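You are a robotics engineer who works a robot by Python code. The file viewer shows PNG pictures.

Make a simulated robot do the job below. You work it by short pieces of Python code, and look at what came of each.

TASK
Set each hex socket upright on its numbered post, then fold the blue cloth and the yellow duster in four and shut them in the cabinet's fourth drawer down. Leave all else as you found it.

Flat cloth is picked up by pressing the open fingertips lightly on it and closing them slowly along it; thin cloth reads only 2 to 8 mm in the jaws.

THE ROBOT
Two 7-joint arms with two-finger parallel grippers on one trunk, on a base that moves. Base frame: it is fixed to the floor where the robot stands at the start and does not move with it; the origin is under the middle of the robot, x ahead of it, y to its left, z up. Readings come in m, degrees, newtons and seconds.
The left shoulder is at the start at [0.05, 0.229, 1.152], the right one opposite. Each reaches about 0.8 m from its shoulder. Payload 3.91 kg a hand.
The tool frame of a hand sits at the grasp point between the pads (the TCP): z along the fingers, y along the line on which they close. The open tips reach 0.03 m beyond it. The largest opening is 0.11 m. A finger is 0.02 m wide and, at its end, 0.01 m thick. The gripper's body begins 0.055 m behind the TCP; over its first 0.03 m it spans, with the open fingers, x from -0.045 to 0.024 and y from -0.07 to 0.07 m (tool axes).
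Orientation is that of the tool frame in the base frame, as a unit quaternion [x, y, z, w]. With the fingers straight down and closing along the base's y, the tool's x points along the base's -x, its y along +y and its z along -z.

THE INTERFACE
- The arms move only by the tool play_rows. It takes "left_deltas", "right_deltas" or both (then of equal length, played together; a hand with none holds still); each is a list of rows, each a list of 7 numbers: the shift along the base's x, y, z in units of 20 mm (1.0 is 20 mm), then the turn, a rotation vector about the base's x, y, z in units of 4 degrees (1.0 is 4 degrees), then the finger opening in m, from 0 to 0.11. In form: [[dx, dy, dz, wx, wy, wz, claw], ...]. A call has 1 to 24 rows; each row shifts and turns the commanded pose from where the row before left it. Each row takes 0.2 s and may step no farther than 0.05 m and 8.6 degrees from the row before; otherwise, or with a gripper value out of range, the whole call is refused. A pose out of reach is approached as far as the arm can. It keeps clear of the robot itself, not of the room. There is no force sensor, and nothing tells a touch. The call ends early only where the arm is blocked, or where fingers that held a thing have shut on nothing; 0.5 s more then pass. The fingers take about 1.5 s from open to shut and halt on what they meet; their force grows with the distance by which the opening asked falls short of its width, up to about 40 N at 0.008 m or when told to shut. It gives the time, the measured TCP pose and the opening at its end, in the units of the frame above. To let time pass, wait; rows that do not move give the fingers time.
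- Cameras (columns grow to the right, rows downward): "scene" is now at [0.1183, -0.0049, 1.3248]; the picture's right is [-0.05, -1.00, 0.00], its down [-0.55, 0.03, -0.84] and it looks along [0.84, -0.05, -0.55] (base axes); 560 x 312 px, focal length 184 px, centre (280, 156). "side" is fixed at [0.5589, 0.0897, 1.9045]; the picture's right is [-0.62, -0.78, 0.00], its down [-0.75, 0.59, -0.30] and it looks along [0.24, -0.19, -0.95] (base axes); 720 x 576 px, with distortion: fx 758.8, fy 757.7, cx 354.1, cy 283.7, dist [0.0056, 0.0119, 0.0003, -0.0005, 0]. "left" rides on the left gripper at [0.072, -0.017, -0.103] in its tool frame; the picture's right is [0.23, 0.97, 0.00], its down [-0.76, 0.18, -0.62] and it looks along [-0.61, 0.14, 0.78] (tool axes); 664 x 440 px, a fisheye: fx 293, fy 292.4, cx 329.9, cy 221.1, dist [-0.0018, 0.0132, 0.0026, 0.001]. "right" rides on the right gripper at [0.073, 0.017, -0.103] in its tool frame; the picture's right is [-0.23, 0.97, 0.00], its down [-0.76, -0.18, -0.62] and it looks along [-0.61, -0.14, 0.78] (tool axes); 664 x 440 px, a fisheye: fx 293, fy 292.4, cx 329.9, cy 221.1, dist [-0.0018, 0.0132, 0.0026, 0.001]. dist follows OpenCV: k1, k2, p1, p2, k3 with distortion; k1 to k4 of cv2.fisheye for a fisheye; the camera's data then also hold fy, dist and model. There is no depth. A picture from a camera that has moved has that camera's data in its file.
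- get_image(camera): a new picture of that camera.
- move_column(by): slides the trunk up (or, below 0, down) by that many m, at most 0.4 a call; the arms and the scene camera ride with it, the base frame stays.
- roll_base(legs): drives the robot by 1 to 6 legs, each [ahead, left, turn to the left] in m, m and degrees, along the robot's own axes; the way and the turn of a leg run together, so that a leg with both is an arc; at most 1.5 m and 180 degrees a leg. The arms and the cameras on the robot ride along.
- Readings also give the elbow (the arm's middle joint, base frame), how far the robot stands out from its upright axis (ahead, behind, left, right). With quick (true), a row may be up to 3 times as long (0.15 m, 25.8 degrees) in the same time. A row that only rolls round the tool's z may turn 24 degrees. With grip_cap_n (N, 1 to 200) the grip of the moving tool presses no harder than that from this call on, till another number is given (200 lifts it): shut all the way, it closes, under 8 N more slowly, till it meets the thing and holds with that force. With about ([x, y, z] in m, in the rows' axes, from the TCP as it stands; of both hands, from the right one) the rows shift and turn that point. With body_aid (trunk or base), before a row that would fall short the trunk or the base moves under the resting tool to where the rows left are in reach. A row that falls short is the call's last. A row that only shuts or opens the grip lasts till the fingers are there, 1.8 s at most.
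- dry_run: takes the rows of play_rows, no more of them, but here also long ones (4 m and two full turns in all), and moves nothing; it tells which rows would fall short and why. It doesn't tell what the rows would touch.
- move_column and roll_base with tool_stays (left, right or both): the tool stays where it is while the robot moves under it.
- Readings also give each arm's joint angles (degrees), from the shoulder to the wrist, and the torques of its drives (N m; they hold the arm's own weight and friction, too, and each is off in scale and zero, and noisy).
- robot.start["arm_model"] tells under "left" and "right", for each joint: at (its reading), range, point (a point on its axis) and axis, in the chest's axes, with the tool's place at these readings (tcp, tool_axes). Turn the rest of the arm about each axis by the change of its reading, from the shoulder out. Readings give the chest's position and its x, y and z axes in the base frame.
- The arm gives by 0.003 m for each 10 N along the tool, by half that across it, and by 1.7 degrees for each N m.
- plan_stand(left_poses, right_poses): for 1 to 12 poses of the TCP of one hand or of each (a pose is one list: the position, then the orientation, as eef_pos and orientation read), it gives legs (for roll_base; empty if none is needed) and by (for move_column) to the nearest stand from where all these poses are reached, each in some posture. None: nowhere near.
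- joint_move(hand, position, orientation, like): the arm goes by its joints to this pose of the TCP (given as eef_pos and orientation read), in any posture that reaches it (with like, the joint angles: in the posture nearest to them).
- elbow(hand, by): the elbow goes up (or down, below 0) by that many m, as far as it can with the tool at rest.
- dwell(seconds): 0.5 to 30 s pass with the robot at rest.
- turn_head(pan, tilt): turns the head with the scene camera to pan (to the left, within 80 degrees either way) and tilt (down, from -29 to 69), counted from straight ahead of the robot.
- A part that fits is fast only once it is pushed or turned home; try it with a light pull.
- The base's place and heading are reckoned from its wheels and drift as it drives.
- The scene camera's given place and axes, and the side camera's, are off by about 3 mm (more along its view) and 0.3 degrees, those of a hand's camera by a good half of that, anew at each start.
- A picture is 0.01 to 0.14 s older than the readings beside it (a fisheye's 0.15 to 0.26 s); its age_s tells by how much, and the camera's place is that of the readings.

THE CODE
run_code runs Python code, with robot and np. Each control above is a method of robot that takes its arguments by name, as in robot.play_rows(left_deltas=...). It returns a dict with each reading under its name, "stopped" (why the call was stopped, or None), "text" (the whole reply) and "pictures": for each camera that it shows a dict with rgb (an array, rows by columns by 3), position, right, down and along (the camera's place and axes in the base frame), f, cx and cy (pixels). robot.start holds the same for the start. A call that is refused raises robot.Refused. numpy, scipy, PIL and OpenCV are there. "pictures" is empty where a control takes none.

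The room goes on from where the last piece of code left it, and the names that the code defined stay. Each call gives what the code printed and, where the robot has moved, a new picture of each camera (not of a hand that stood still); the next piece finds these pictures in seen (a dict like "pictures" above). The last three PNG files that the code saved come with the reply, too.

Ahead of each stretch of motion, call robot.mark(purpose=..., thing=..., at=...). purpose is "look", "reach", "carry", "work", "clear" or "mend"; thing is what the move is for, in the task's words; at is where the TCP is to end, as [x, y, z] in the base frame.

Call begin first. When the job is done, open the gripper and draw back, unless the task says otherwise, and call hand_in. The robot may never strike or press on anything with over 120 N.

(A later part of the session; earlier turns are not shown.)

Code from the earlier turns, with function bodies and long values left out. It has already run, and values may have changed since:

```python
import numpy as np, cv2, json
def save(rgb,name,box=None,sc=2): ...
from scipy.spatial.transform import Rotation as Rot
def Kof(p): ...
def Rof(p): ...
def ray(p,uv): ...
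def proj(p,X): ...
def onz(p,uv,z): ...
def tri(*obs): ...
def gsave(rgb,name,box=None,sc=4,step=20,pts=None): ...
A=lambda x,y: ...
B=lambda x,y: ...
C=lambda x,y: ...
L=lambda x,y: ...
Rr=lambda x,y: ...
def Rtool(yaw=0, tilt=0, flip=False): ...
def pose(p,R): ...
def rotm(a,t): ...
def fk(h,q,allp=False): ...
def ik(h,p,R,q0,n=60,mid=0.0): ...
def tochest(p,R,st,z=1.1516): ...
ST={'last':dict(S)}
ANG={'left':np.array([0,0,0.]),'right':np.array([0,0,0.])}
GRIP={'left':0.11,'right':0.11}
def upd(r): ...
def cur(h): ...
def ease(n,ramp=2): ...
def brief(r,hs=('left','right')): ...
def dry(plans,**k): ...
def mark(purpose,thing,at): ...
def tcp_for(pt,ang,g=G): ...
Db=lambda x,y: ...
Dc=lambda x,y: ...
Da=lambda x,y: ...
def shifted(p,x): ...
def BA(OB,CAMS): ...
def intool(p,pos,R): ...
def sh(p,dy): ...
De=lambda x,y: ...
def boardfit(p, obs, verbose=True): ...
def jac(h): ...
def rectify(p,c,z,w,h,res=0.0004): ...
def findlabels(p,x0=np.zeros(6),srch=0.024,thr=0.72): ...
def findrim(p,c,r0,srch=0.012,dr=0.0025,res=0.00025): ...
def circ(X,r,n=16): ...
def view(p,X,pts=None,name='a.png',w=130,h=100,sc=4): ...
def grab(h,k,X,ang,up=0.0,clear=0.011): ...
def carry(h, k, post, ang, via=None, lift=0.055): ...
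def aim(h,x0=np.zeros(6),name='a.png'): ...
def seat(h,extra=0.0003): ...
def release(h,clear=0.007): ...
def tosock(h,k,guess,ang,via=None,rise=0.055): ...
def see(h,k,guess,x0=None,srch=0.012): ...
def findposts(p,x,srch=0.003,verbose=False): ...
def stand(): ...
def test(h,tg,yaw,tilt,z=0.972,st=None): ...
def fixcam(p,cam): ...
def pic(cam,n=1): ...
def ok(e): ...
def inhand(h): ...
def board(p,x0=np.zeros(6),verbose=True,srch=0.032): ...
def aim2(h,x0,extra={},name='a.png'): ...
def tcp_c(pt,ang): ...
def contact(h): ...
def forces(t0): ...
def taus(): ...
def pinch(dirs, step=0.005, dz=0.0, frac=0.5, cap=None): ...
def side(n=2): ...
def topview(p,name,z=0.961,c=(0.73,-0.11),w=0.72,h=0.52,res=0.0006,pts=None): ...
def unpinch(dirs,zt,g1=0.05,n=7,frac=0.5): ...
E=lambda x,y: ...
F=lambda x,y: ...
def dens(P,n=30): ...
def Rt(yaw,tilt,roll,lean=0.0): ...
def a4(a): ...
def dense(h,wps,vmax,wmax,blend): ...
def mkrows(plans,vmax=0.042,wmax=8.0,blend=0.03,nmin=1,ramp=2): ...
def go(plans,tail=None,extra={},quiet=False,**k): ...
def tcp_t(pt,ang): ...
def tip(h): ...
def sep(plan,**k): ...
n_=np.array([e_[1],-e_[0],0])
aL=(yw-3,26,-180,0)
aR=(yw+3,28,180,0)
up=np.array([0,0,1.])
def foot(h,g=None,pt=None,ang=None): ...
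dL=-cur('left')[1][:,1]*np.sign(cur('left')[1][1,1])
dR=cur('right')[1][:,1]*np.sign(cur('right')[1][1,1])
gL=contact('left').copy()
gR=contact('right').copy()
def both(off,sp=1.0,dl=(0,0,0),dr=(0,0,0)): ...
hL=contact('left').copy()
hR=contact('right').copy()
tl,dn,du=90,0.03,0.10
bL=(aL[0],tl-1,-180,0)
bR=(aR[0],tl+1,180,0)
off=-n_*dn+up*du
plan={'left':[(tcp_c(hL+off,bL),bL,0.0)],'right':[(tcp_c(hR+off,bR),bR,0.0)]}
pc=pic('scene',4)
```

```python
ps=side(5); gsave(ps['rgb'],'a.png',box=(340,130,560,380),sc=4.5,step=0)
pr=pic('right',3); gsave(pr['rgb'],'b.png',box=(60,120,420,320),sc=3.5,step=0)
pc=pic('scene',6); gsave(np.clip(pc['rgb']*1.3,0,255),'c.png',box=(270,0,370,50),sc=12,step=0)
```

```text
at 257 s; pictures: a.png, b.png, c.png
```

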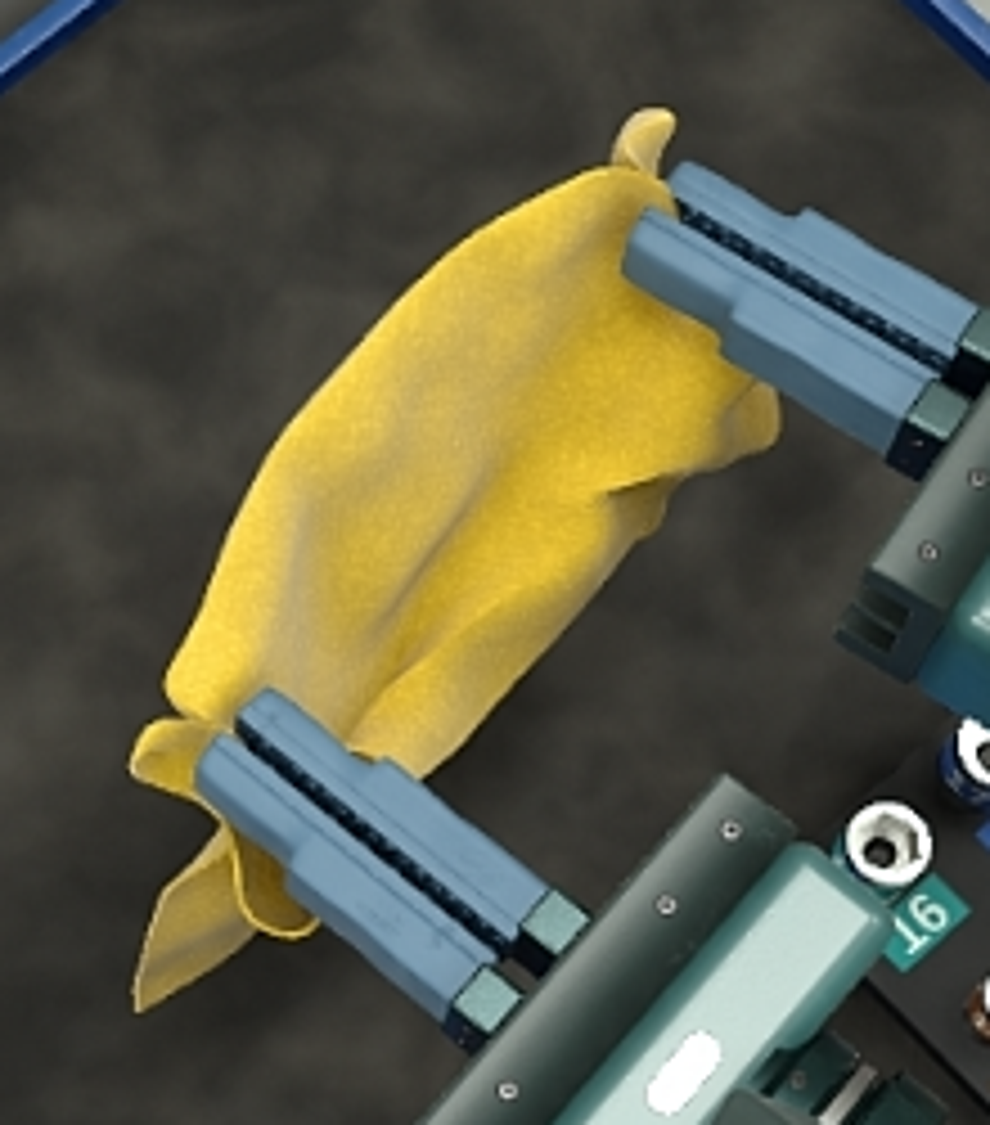

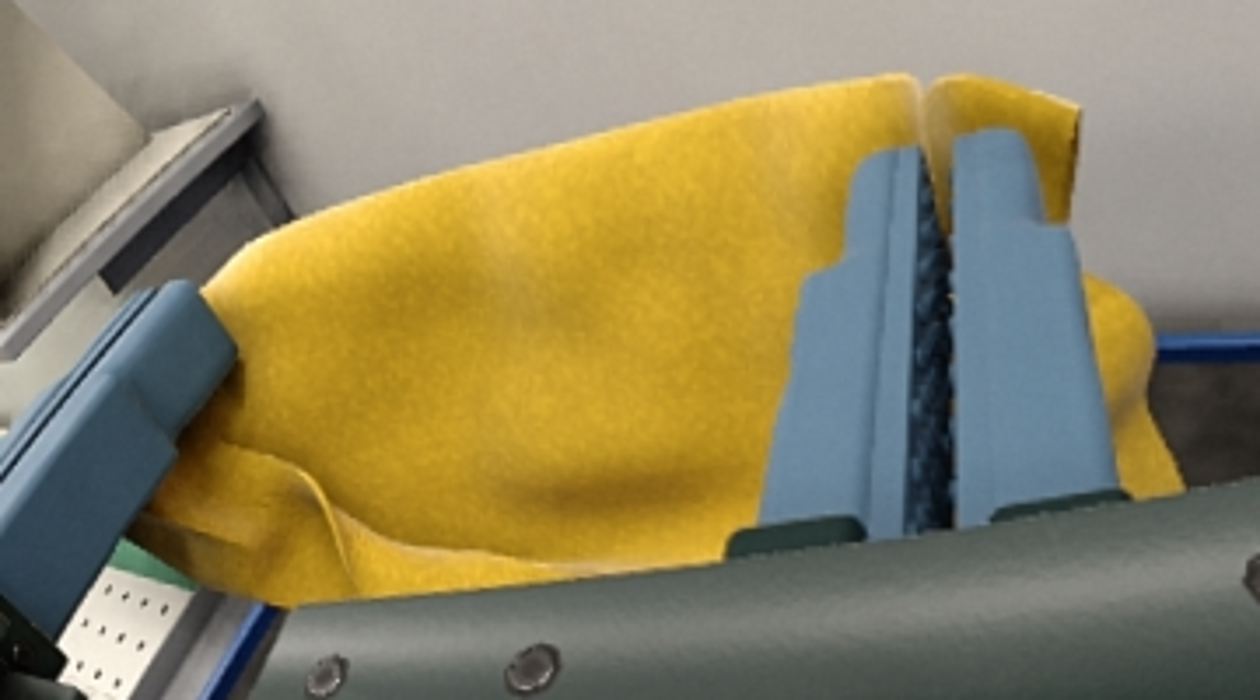

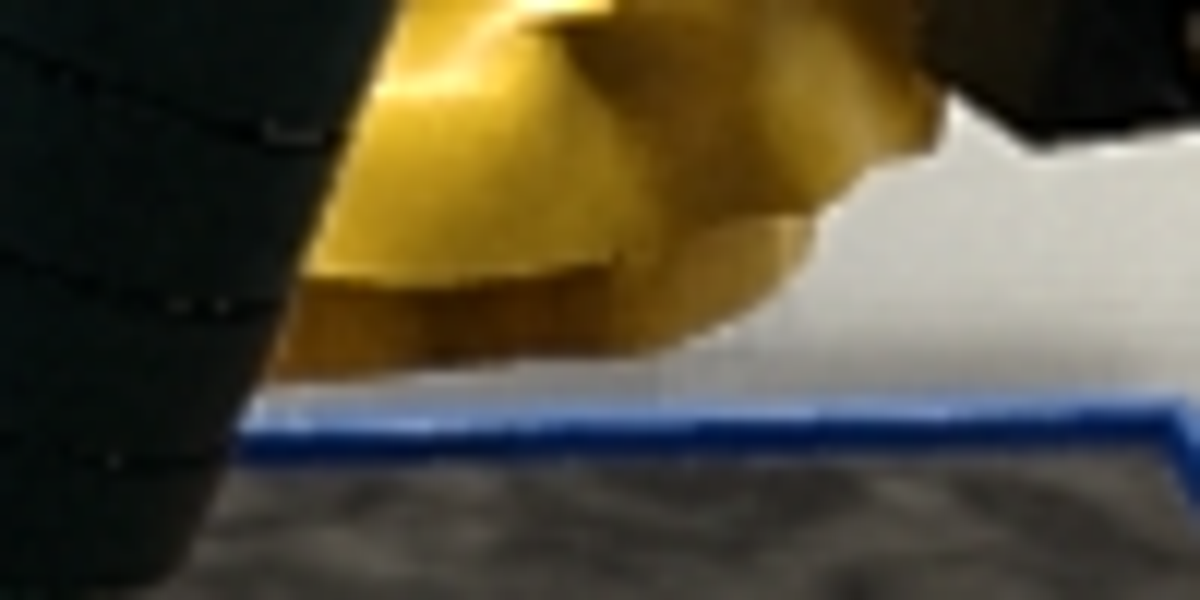

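```python
ax=np.cross(up,-n_)  # +y-ish; a positive turn about it pitches the fingers down
def row(d,pitch=0.0,g=0.0): return [float(v) for v in np.r_[np.array(d)/0.02,ax*pitch/4,g]]
s=-n_*0.06+up*0.125
rows=[row(s*0.4,3),row(s*0.4,3),row(-s,6),row(s,-6),row(-s,6),row(s*0.6,0),row(-s*0.4,0)]
print(ax,np.linalg.norm(s))
try:
    r=robot.dry_run(left_deltas=rows,right_deltas=rows); print(r['text'])
except Exception as e: print(e)
```

```text
[-0.2334  0.9724  0.    ] 0.13865424623862047
every row is in reach
at 257 s; pictures: scene, side
```

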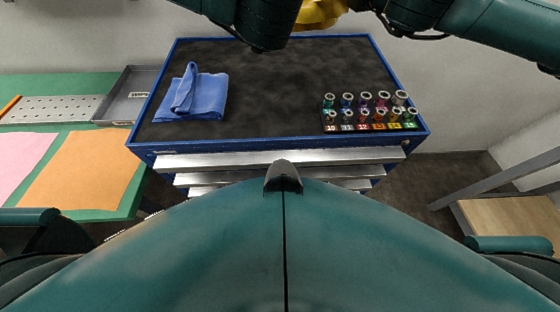

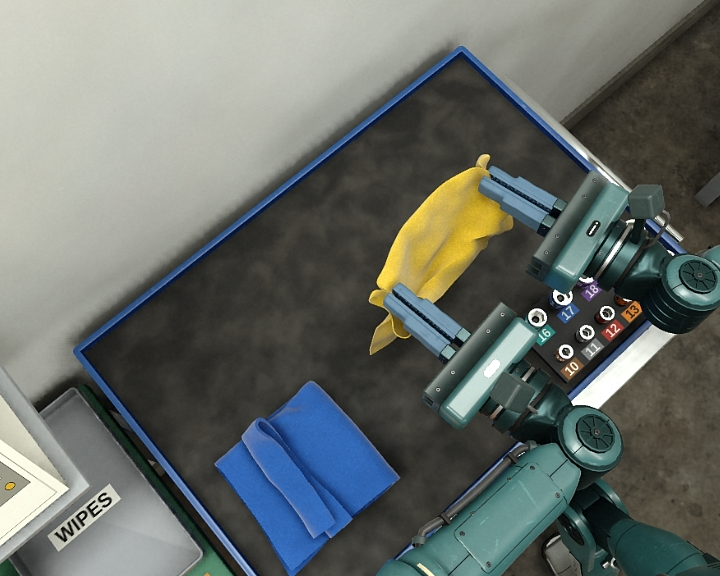

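```python
mark('mend','yellow duster',cur('left')[0])
r=upd(robot.play_rows(left_deltas=rows,right_deltas=rows,quick=True)); brief(r)
ANG['left'][1]-=12; ANG['right'][1]-=12
for h in ('left','right'): print(h,contact(h),np.degrees(Rot.from_matrix(cur(h)[1]@Rt(*ANG[h]).T).as_rotvec()).round(2))
ps=side(4); gsave(ps['rgb'],'a.png',box=(340,130,560,380),sc=4.5,step=0)
pr=pic('right',3); gsave(pr['rgb'],'b.png',box=(60,120,420,320),sc=3.5,step=0)
pc=pic('scene',6); gsave(np.clip(pc['rgb']*1.3,0,255),'c.png',box=(240,0,370,50),sc=10,step=0)
```

```text
t 258.8 stopped: None
  left [ 0.676  -0.0761  1.2061] gap 0.0024 q [ 127.   17. -108.  113. -134.   92.  109.] tau [11.19  2.2   4.94 -3.52 -0.73  0.3   0.01]
  right [ 0.7078 -0.2318  1.1996] gap 0.0032 q [  98.   47.  -80.  119. -144.   63.   70.] tau [12.87 -0.67  6.51 -1.46 -0.8  -0.25 -0.07]
left [ 0.7021 -0.0715  1.1899] [-0.77 -0.1  -0.11]
right [ 0.7326 -0.2242  1.1825] [-0.24  4.07 -0.11]
at 261 s; pictures: scene, right, left, side, a.png, b.png, c.png
```

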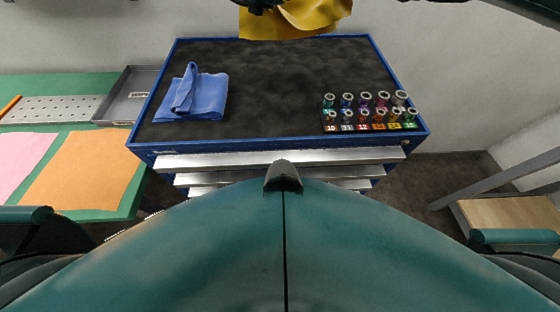

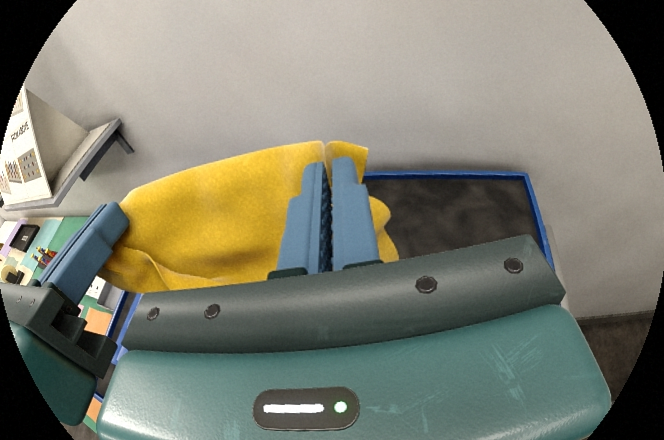

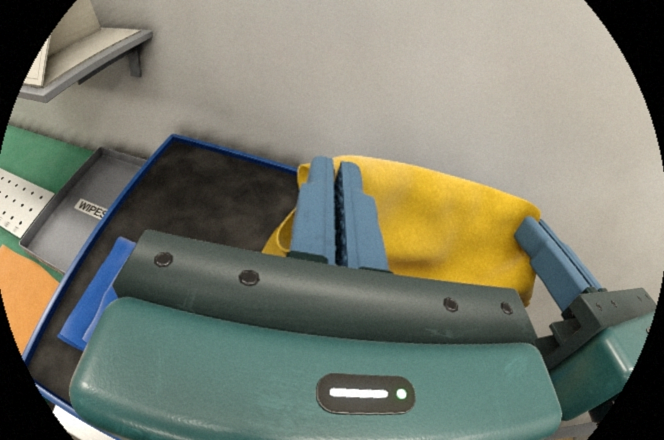

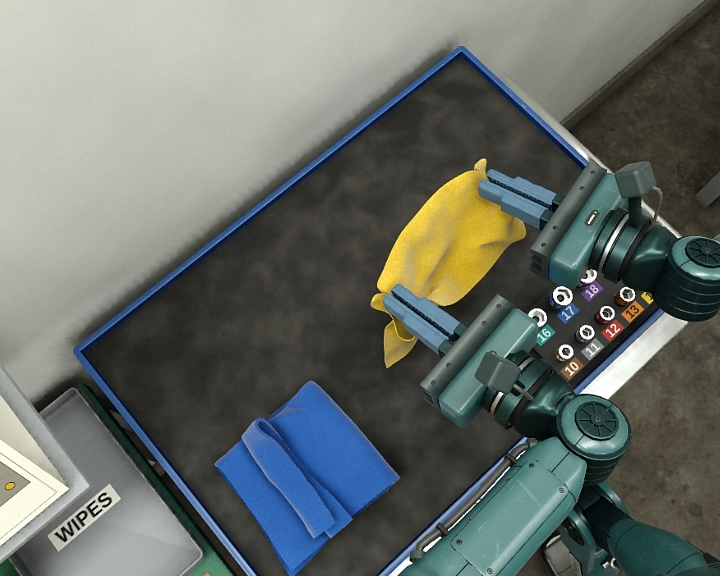

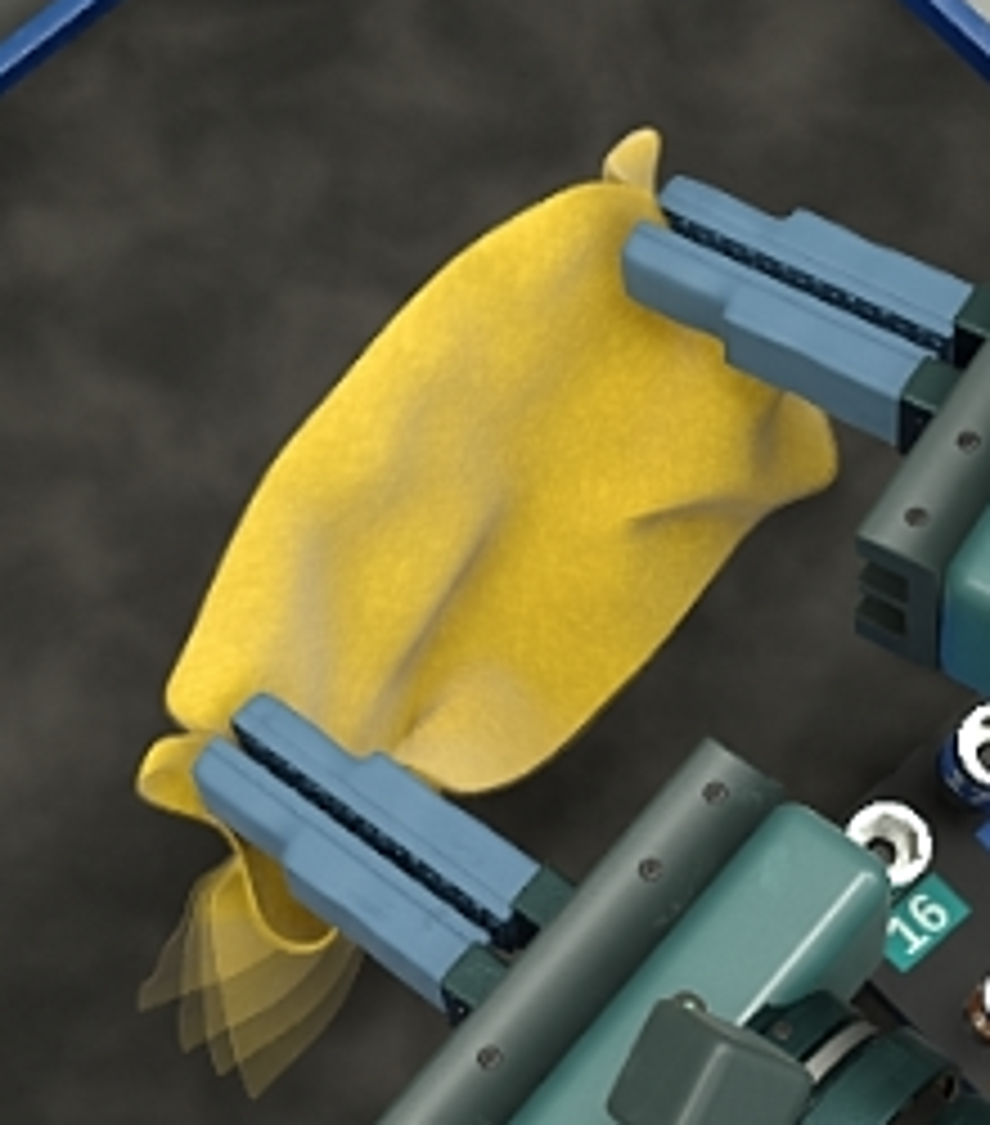

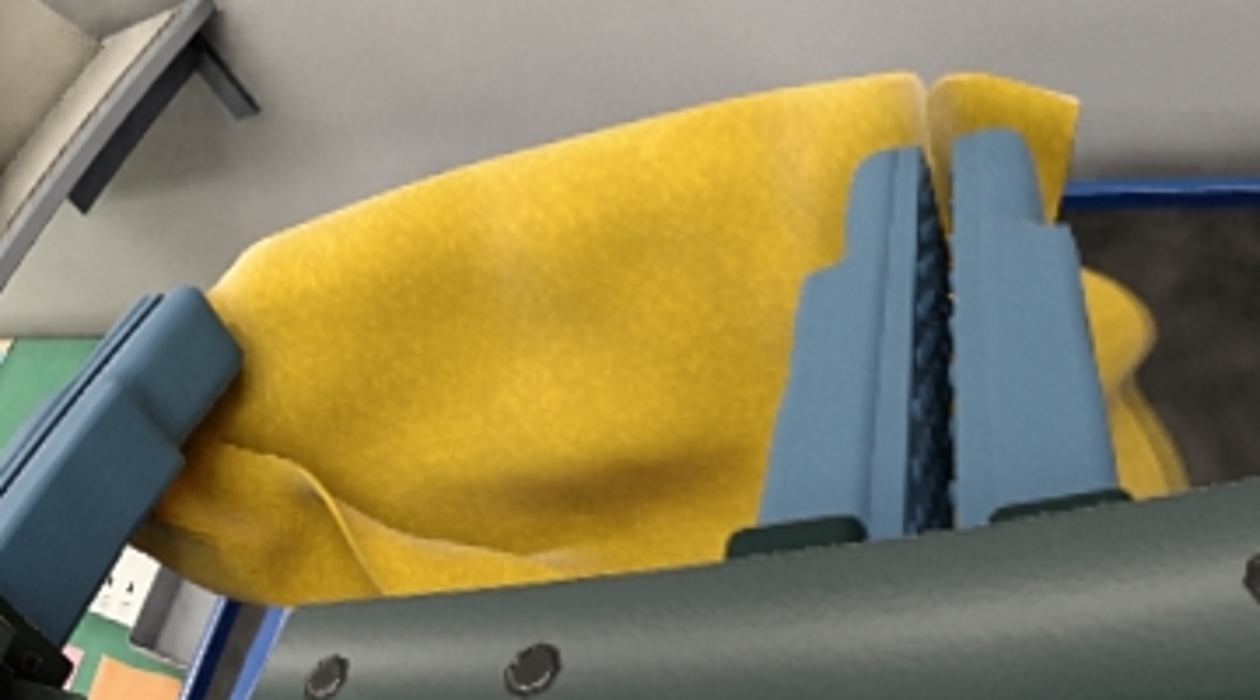

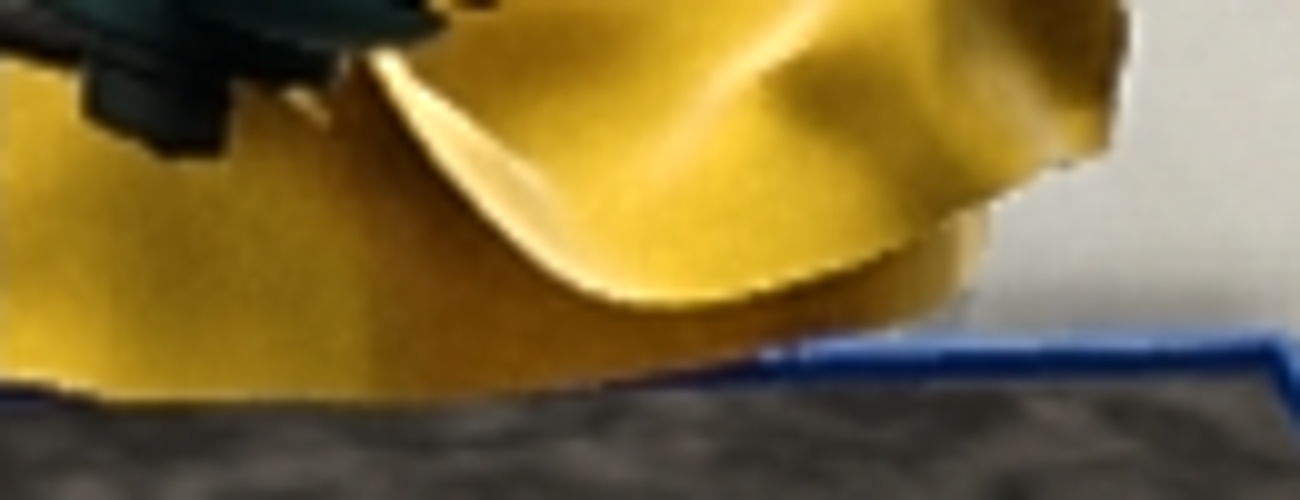

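```python
mL=(aL[0],50,-180,0); mR=(aR[0],50,180,0)
def both2(off,al,ar,sp=1.0): return (tcp_c(gL+off,al),al,0.0,sp),(tcp_c(gR+off,ar),ar,0.0,sp)
kL=(aL[0],40,-180,0); kR=(aR[0],41,180,0)
W=[both2(n_*0.105+up*0.135,mL,mR,0.8),both2(n_*0.095+up*0.10,kL,kR,0.5),both2(n_*0.035+up*0.04,aL,aR,0.5),both2(n_*0.0+up*0.010,aL,aR,0.45)]
plan={'left':[w[0] for w in W],'right':[w[1] for w in W]}
r=dry(plan); d=sep(plan)
if 'every row' in r['text'] and d.max()<0.161 and d.min()>0.15:
    mark('mend','yellow duster',plan['left'][-1][0])
    r=go(plan)
    pc=pic('scene',4); gsave(pc['rgb'],'c.png',box=(200,0,380,130),sc=7,step=0)
    print(contact('left'),contact('right'))
```

```text
14 rows; every row is in reach
sep [0.156 0.156 0.155 0.155 0.156 0.156 0.156 0.156 0.156 0.156 0.156 0.156 0.156 0.156]
left 14 rows; off mm [-0.   0.6 -0.3] deg [ 0.   -0.12 -0.25]
right 14 rows; off mm [ 0.4  0.3 -0.3] deg [-0.13  0.16  0.06]
t 264.5 stopped: None
  left [ 0.7497 -0.0589  0.9985] gap 0.0024 q [ 101.   17. -103.   80. -103.   75.   77.] tau [15.72  0.87  5.8  -1.95 -0.4  -0.15  0.05]
  right [ 0.7812 -0.2126  0.9983] gap 0.0032 q [  91.   25.  -89.   78. -107.   70.   39.] tau [16.14  0.5   6.54 -0.08 -0.39 -0.45 -0.05]
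[ 0.7538 -0.0582  0.9677] [ 0.7861 -0.2112  0.9676]
at 265 s; pictures: scene, right, left, side, c.png
```

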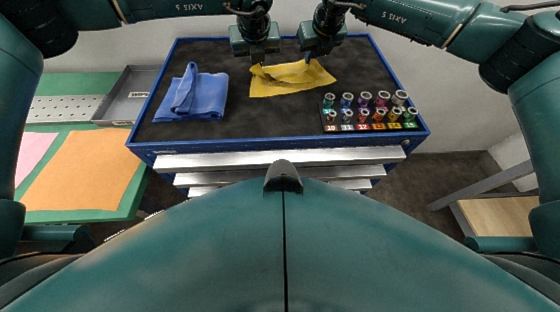

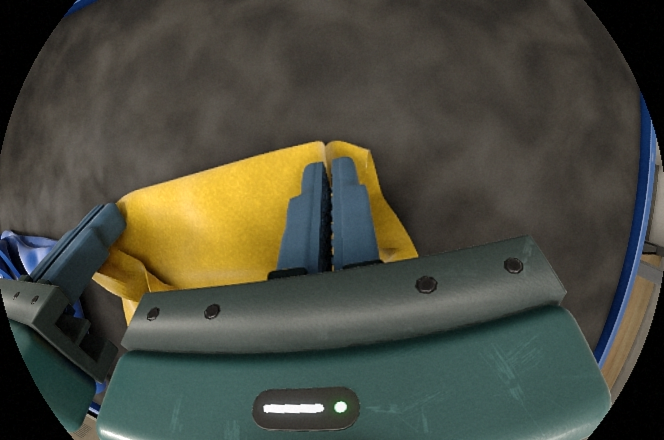

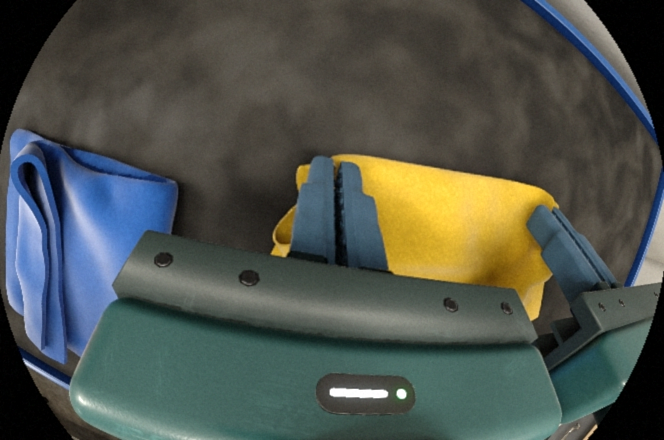

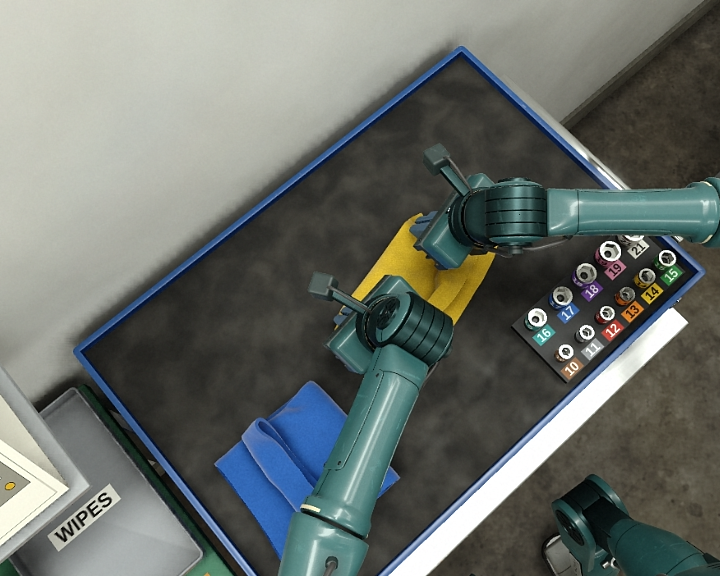

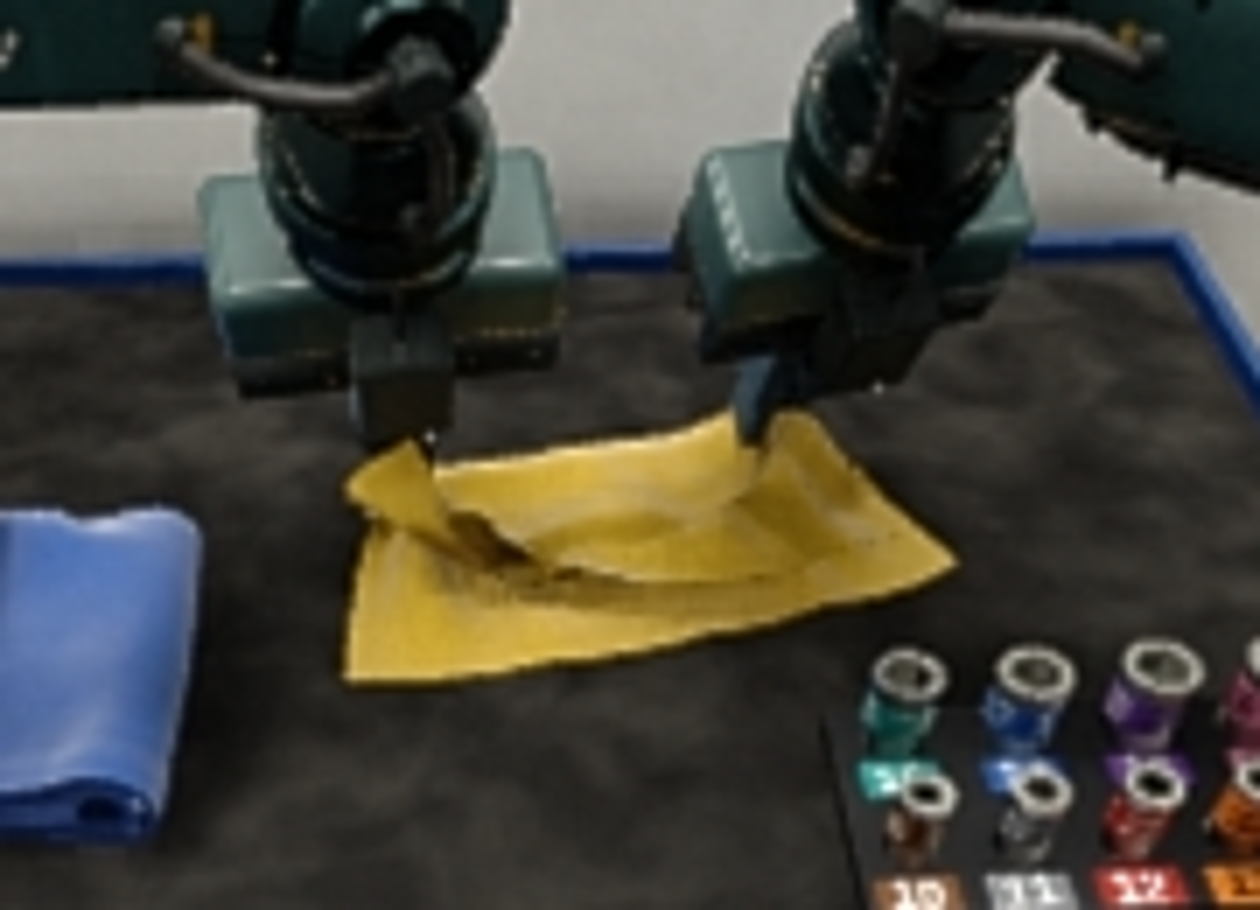

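```python
mark('mend','yellow duster',cur('left')[0]-dL*0.02-up*0.009)
def unpinch2(dirs,zts,g1=0.05,n=7,frac=0.5):
    rows={}
    for h,dv in dirs.items():
        g0=ST['last'][h+'_finger_gap']; dv=np.array(dv,float); dz=zts[h]-contact(h)[2]; rw=[[0,0,dz/0.02,0,0,0,0.0]]; gp=g0
        for g in np.linspace(g0,g1,n+1)[1:]:
            g=max(g,0.014); rw.append(list(dv*max(0,g-gp)*frac/0.02)+[0,0,0,g]); gp=max(g,gp)
        rows[h+'_deltas']=[[float(v) for v in a] for a in rw]; GRIP[h]=g1
    r=upd(robot.play_rows(**rows)); brief(r,list(dirs)); return r
t0=taus()
r=unpinch2({'left':-dL,'right':-dR},{'left':0.957,'right':0.958},g1=0.042,n=6)
forces(t0)
pc=pic('scene',4); gsave(pc['rgb'],'c.png',box=(200,0,380,130),sc=7,step=0)
```

```text
t 266.2 stopped: None
  left [ 0.7453 -0.0404  0.9891] gap 0.042 q [ 101.   20. -104.   84. -104.   74.   77.] tau [14.58  1.87  4.84 -1.8  -0.22  0.22 -0.03]
  right [ 0.7861 -0.2294  0.9909] gap 0.0416 q [  90.   27.  -88.   78. -107.   68.   37.] tau [13.56  1.6   5.18 -1.33 -0.41  0.2  -0.13]
left force ~ [ 1.5 -2.2  1.5] contact pt [ 0.7495 -0.0396  0.9583]
right force ~ [-2.1  1.6  4.7] contact pt [ 0.7912 -0.2278  0.9603]
at 266 s; pictures: scene, right, left, side, c.png
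```

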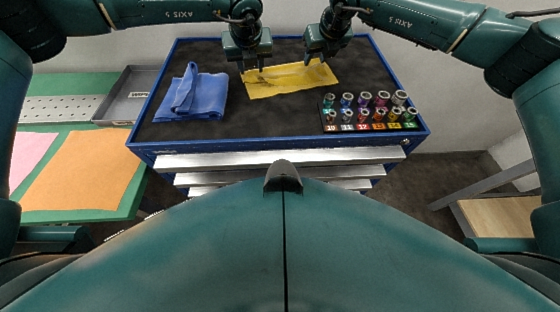

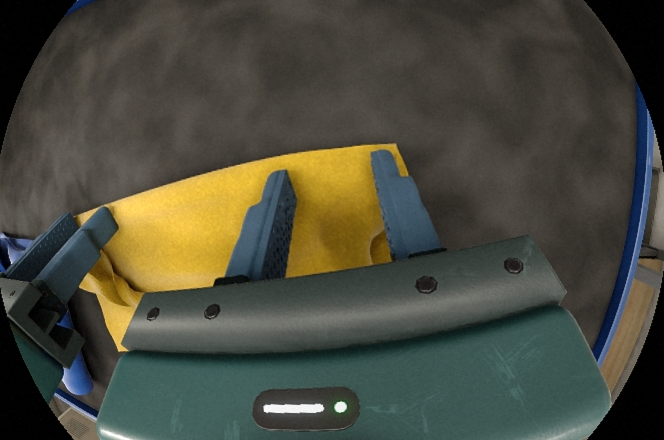

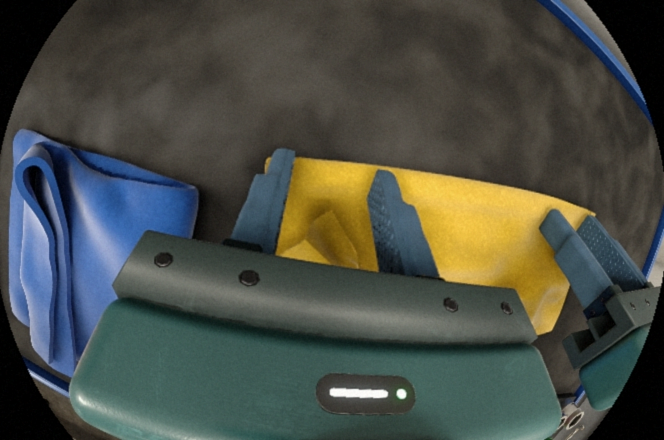

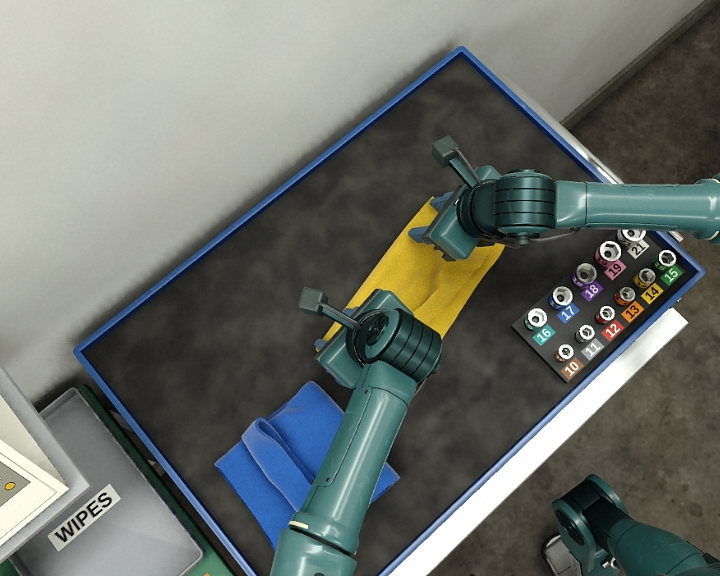

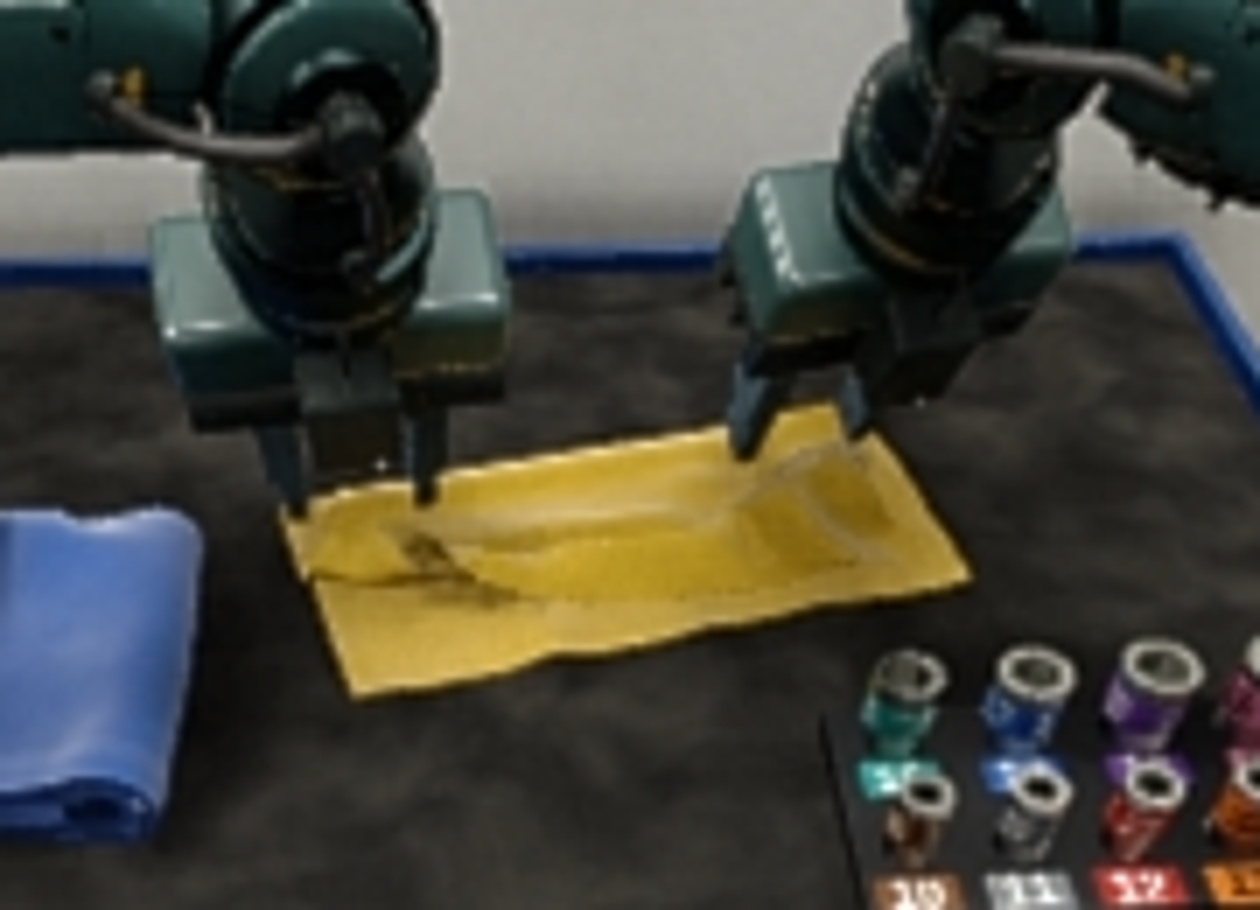

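```python
l0=contact('left').copy(); r0=contact('right').copy()
bL=(8,30,-180,0); bR=(24,28,180,0)
plan={'left':[(tcp_c(l0+up*0.03,aL),aL,0.042,0.6),(tcp_c([0.665,-0.02,1.02],bL),bL,0.036)],
      'right':[(tcp_c(r0+up*0.03,aR),aR,0.042,0.6),(tcp_c([0.70,-0.225,1.035],bR),bR,0.036)]}
r=dry(plan)
if 'every row' in r['text']:
    mark('clear','yellow duster',plan['left'][-1][0])
    r=go(plan)
    pl=pic('left',3); pr=pic('right',3); ps=side(4)
    gsave(pl['rgb'],'a.png',box=(240,20,580,260),sc=4,step=20); gsave(pr['rgb'],'b.png',box=(60,0,440,240),sc=3.6,step=20)
    topview(ps,'t1.png',0.96,(0.72,-0.13),0.4,0.26,0.0003)
```

```text
6 rows; every row is in reach
left 6 rows; off mm [ 1.6 -0.5 -1. ] deg [-0.29  0.24  0.12]
right 6 rows; off mm [ 1.2 -1.8 -2.3] deg [-0.45  0.46 -0.16]
t 268.5 stopped: None
  left [ 0.6604 -0.0214  1.0494] gap 0.0367 q [ 110.   31. -102.  109. -104.   81.   88.] tau [12.35  0.14  6.02 -2.42 -0.36 -0.04 -0.02]
  right [ 0.6965 -0.2289  1.0633] gap 0.0378 q [  98.   37.  -85.  100. -100.   77.   41.] tau [13.88 -0.97  6.88 -1.02 -0.38 -0.32 -0.08]
at 269 s; pictures: scene, right, left, side, a.png, b.png, t1.png
```

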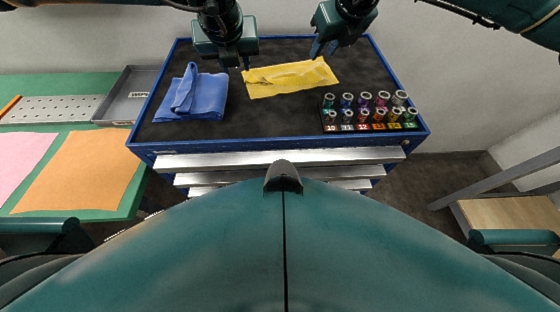

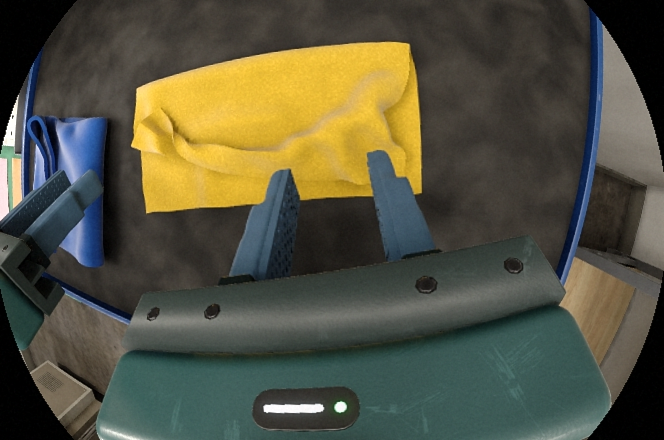

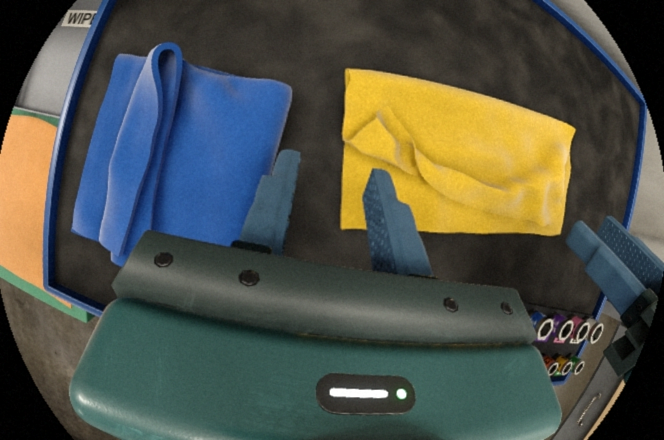

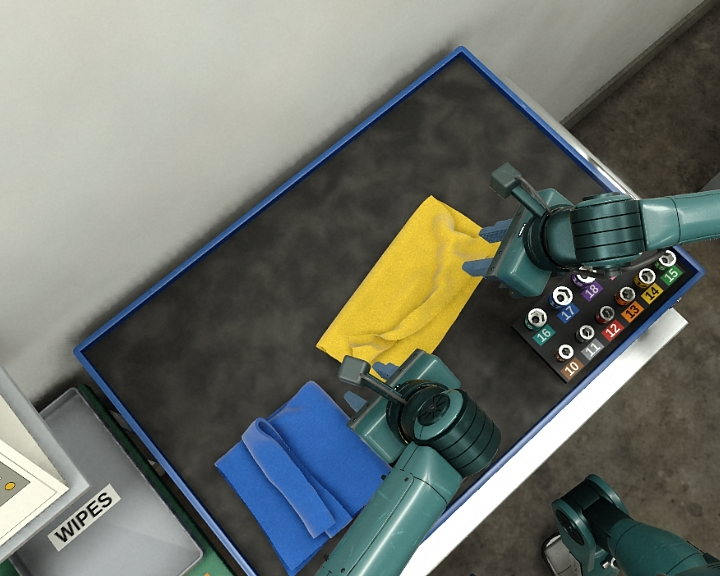

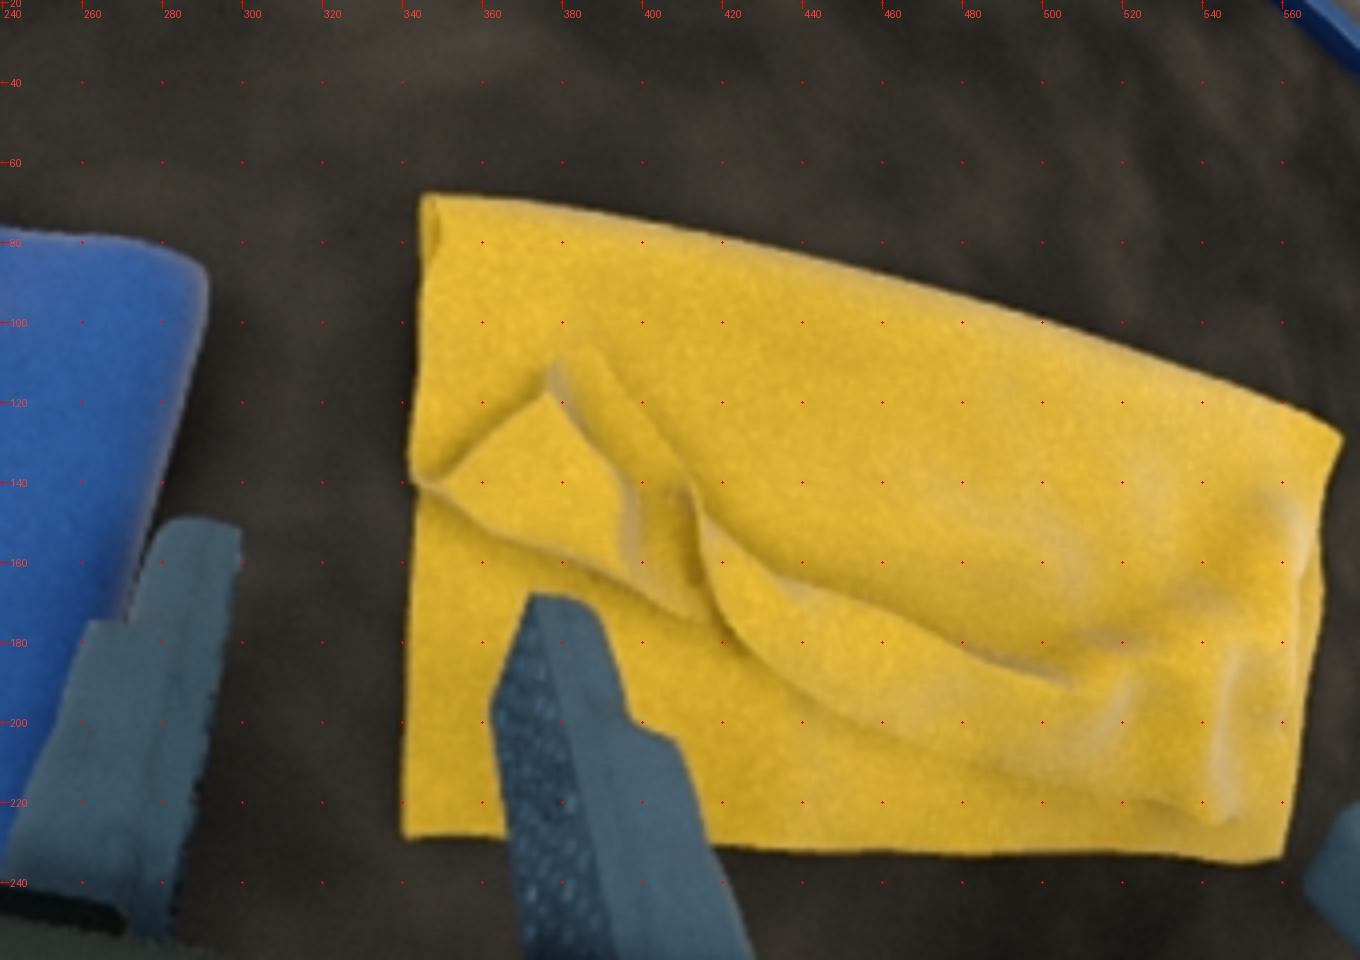

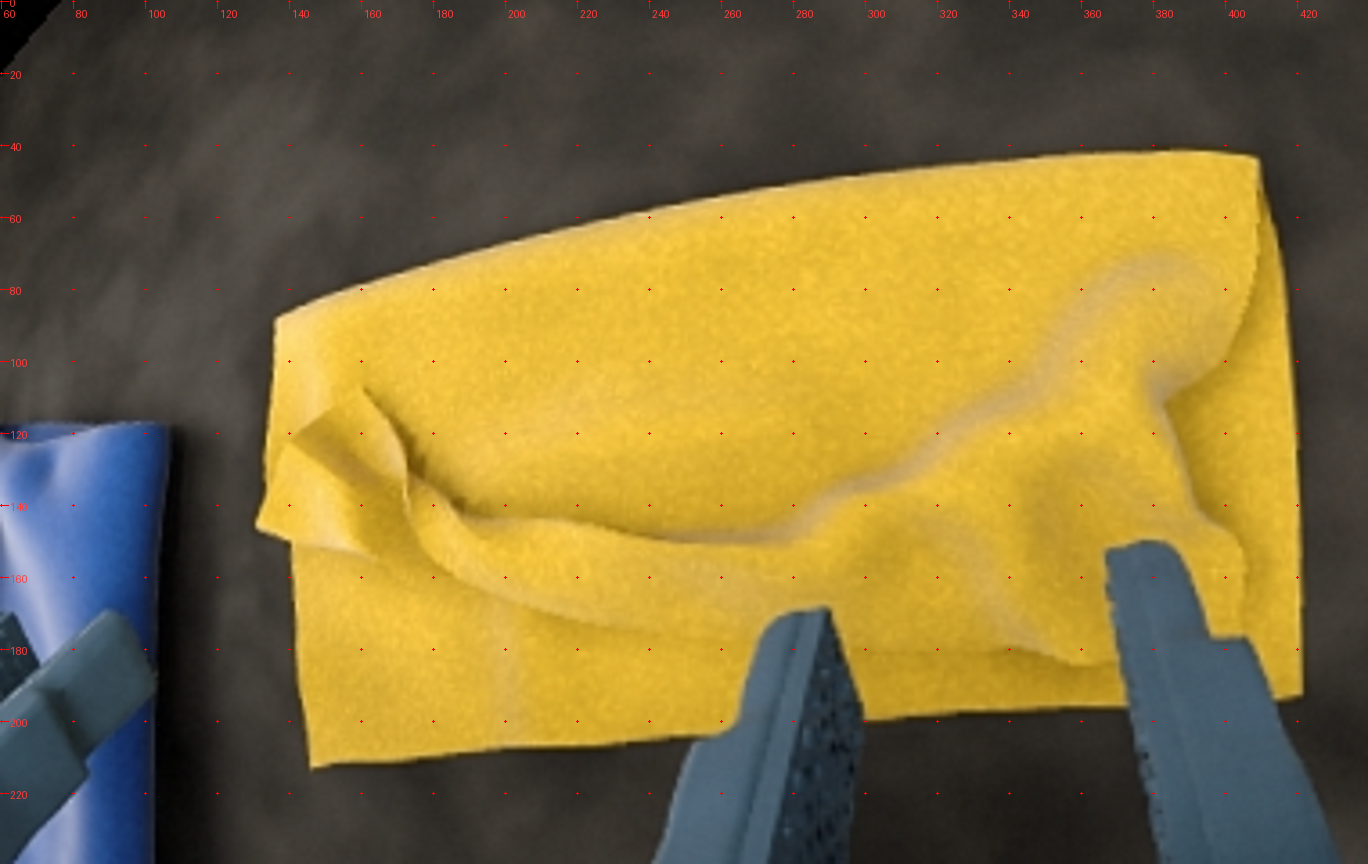

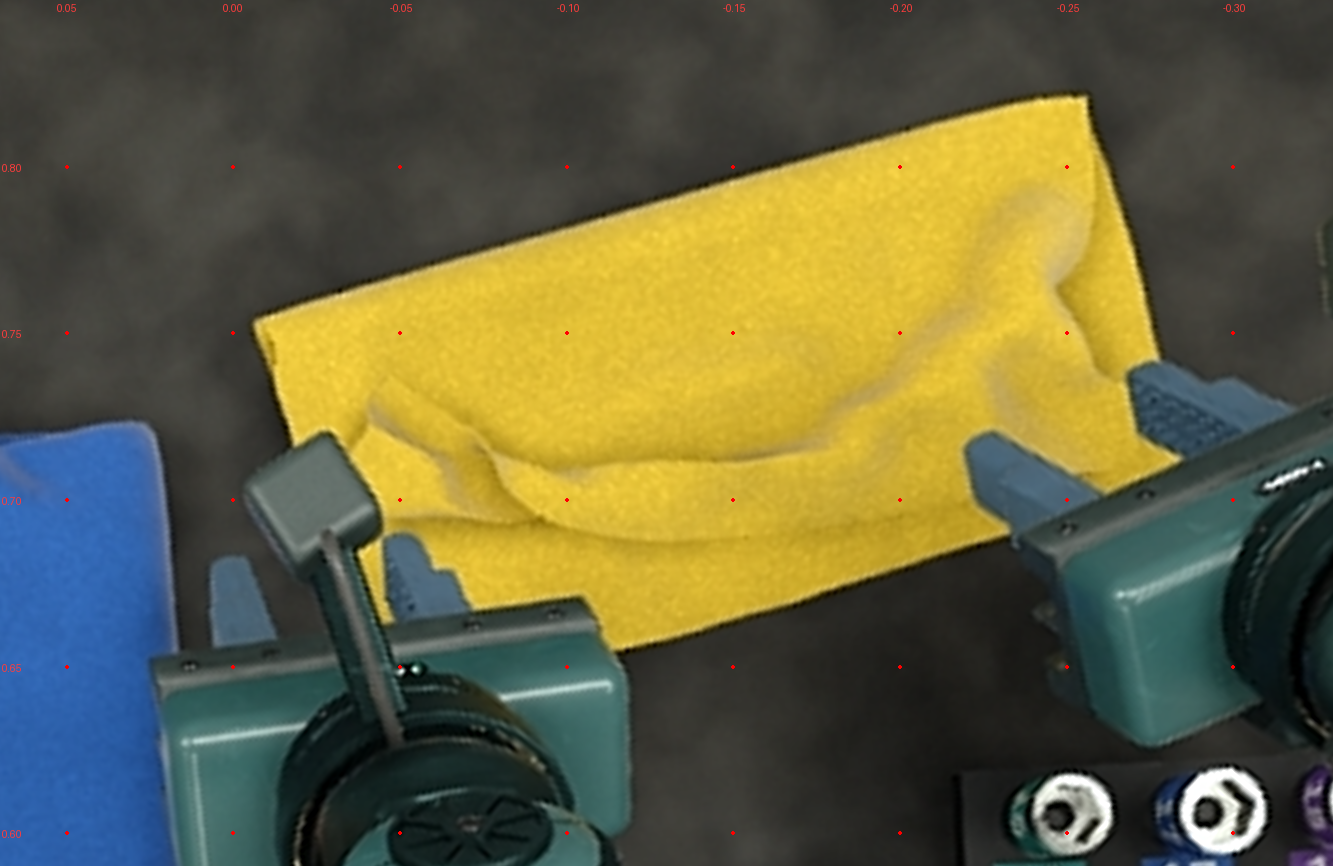

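```python
gsave(pl['rgb'],'a.png',box=(330,90,450,200),sc=10,step=10); gsave(pr['rgb'],'b.png',box=(120,90,220,180),sc=11,step=10)
gsave(ps['rgb'],'c.png',box=(335,305,415,380),sc=13,step=10)
for nm,a,b in [('tip',(385,105),(161,107)),('apex',(377,117),(141,121)),('fold',(343,140),(131,146)),('twist',(413,140),(172,133)),('creaseL',(345,68),(136,88)),('botL',(340,228),(146,213)),('creaseR',(575,128),(409,44)),('botR',(560,233),(421,193))]:
    X,e=tri((pl,a),(pr,b)); print(nm,X.round(4),(e*1000).round(1))
```

```text
tip [ 0.7395 -0.0469  0.9605] [2.5 2.5]
apex [ 0.7234 -0.0405  0.9781] [1.9 1.9]
fold [ 0.6995 -0.0245  0.9704] [2.5 2.5]
twist [ 0.718  -0.074   0.9717] [3.8 3.8]
creaseL [ 0.7564 -0.0078  0.9606] [2. 2.]
botL [ 0.6369 -0.0461  0.9618] [3.1 3.1]
creaseR [ 0.8225 -0.2551  0.9653] [2. 2.]
botR [ 0.7086 -0.2902  0.9554] [3.2 3.2]
at 269 s; pictures: a.png, b.png, c.png
```

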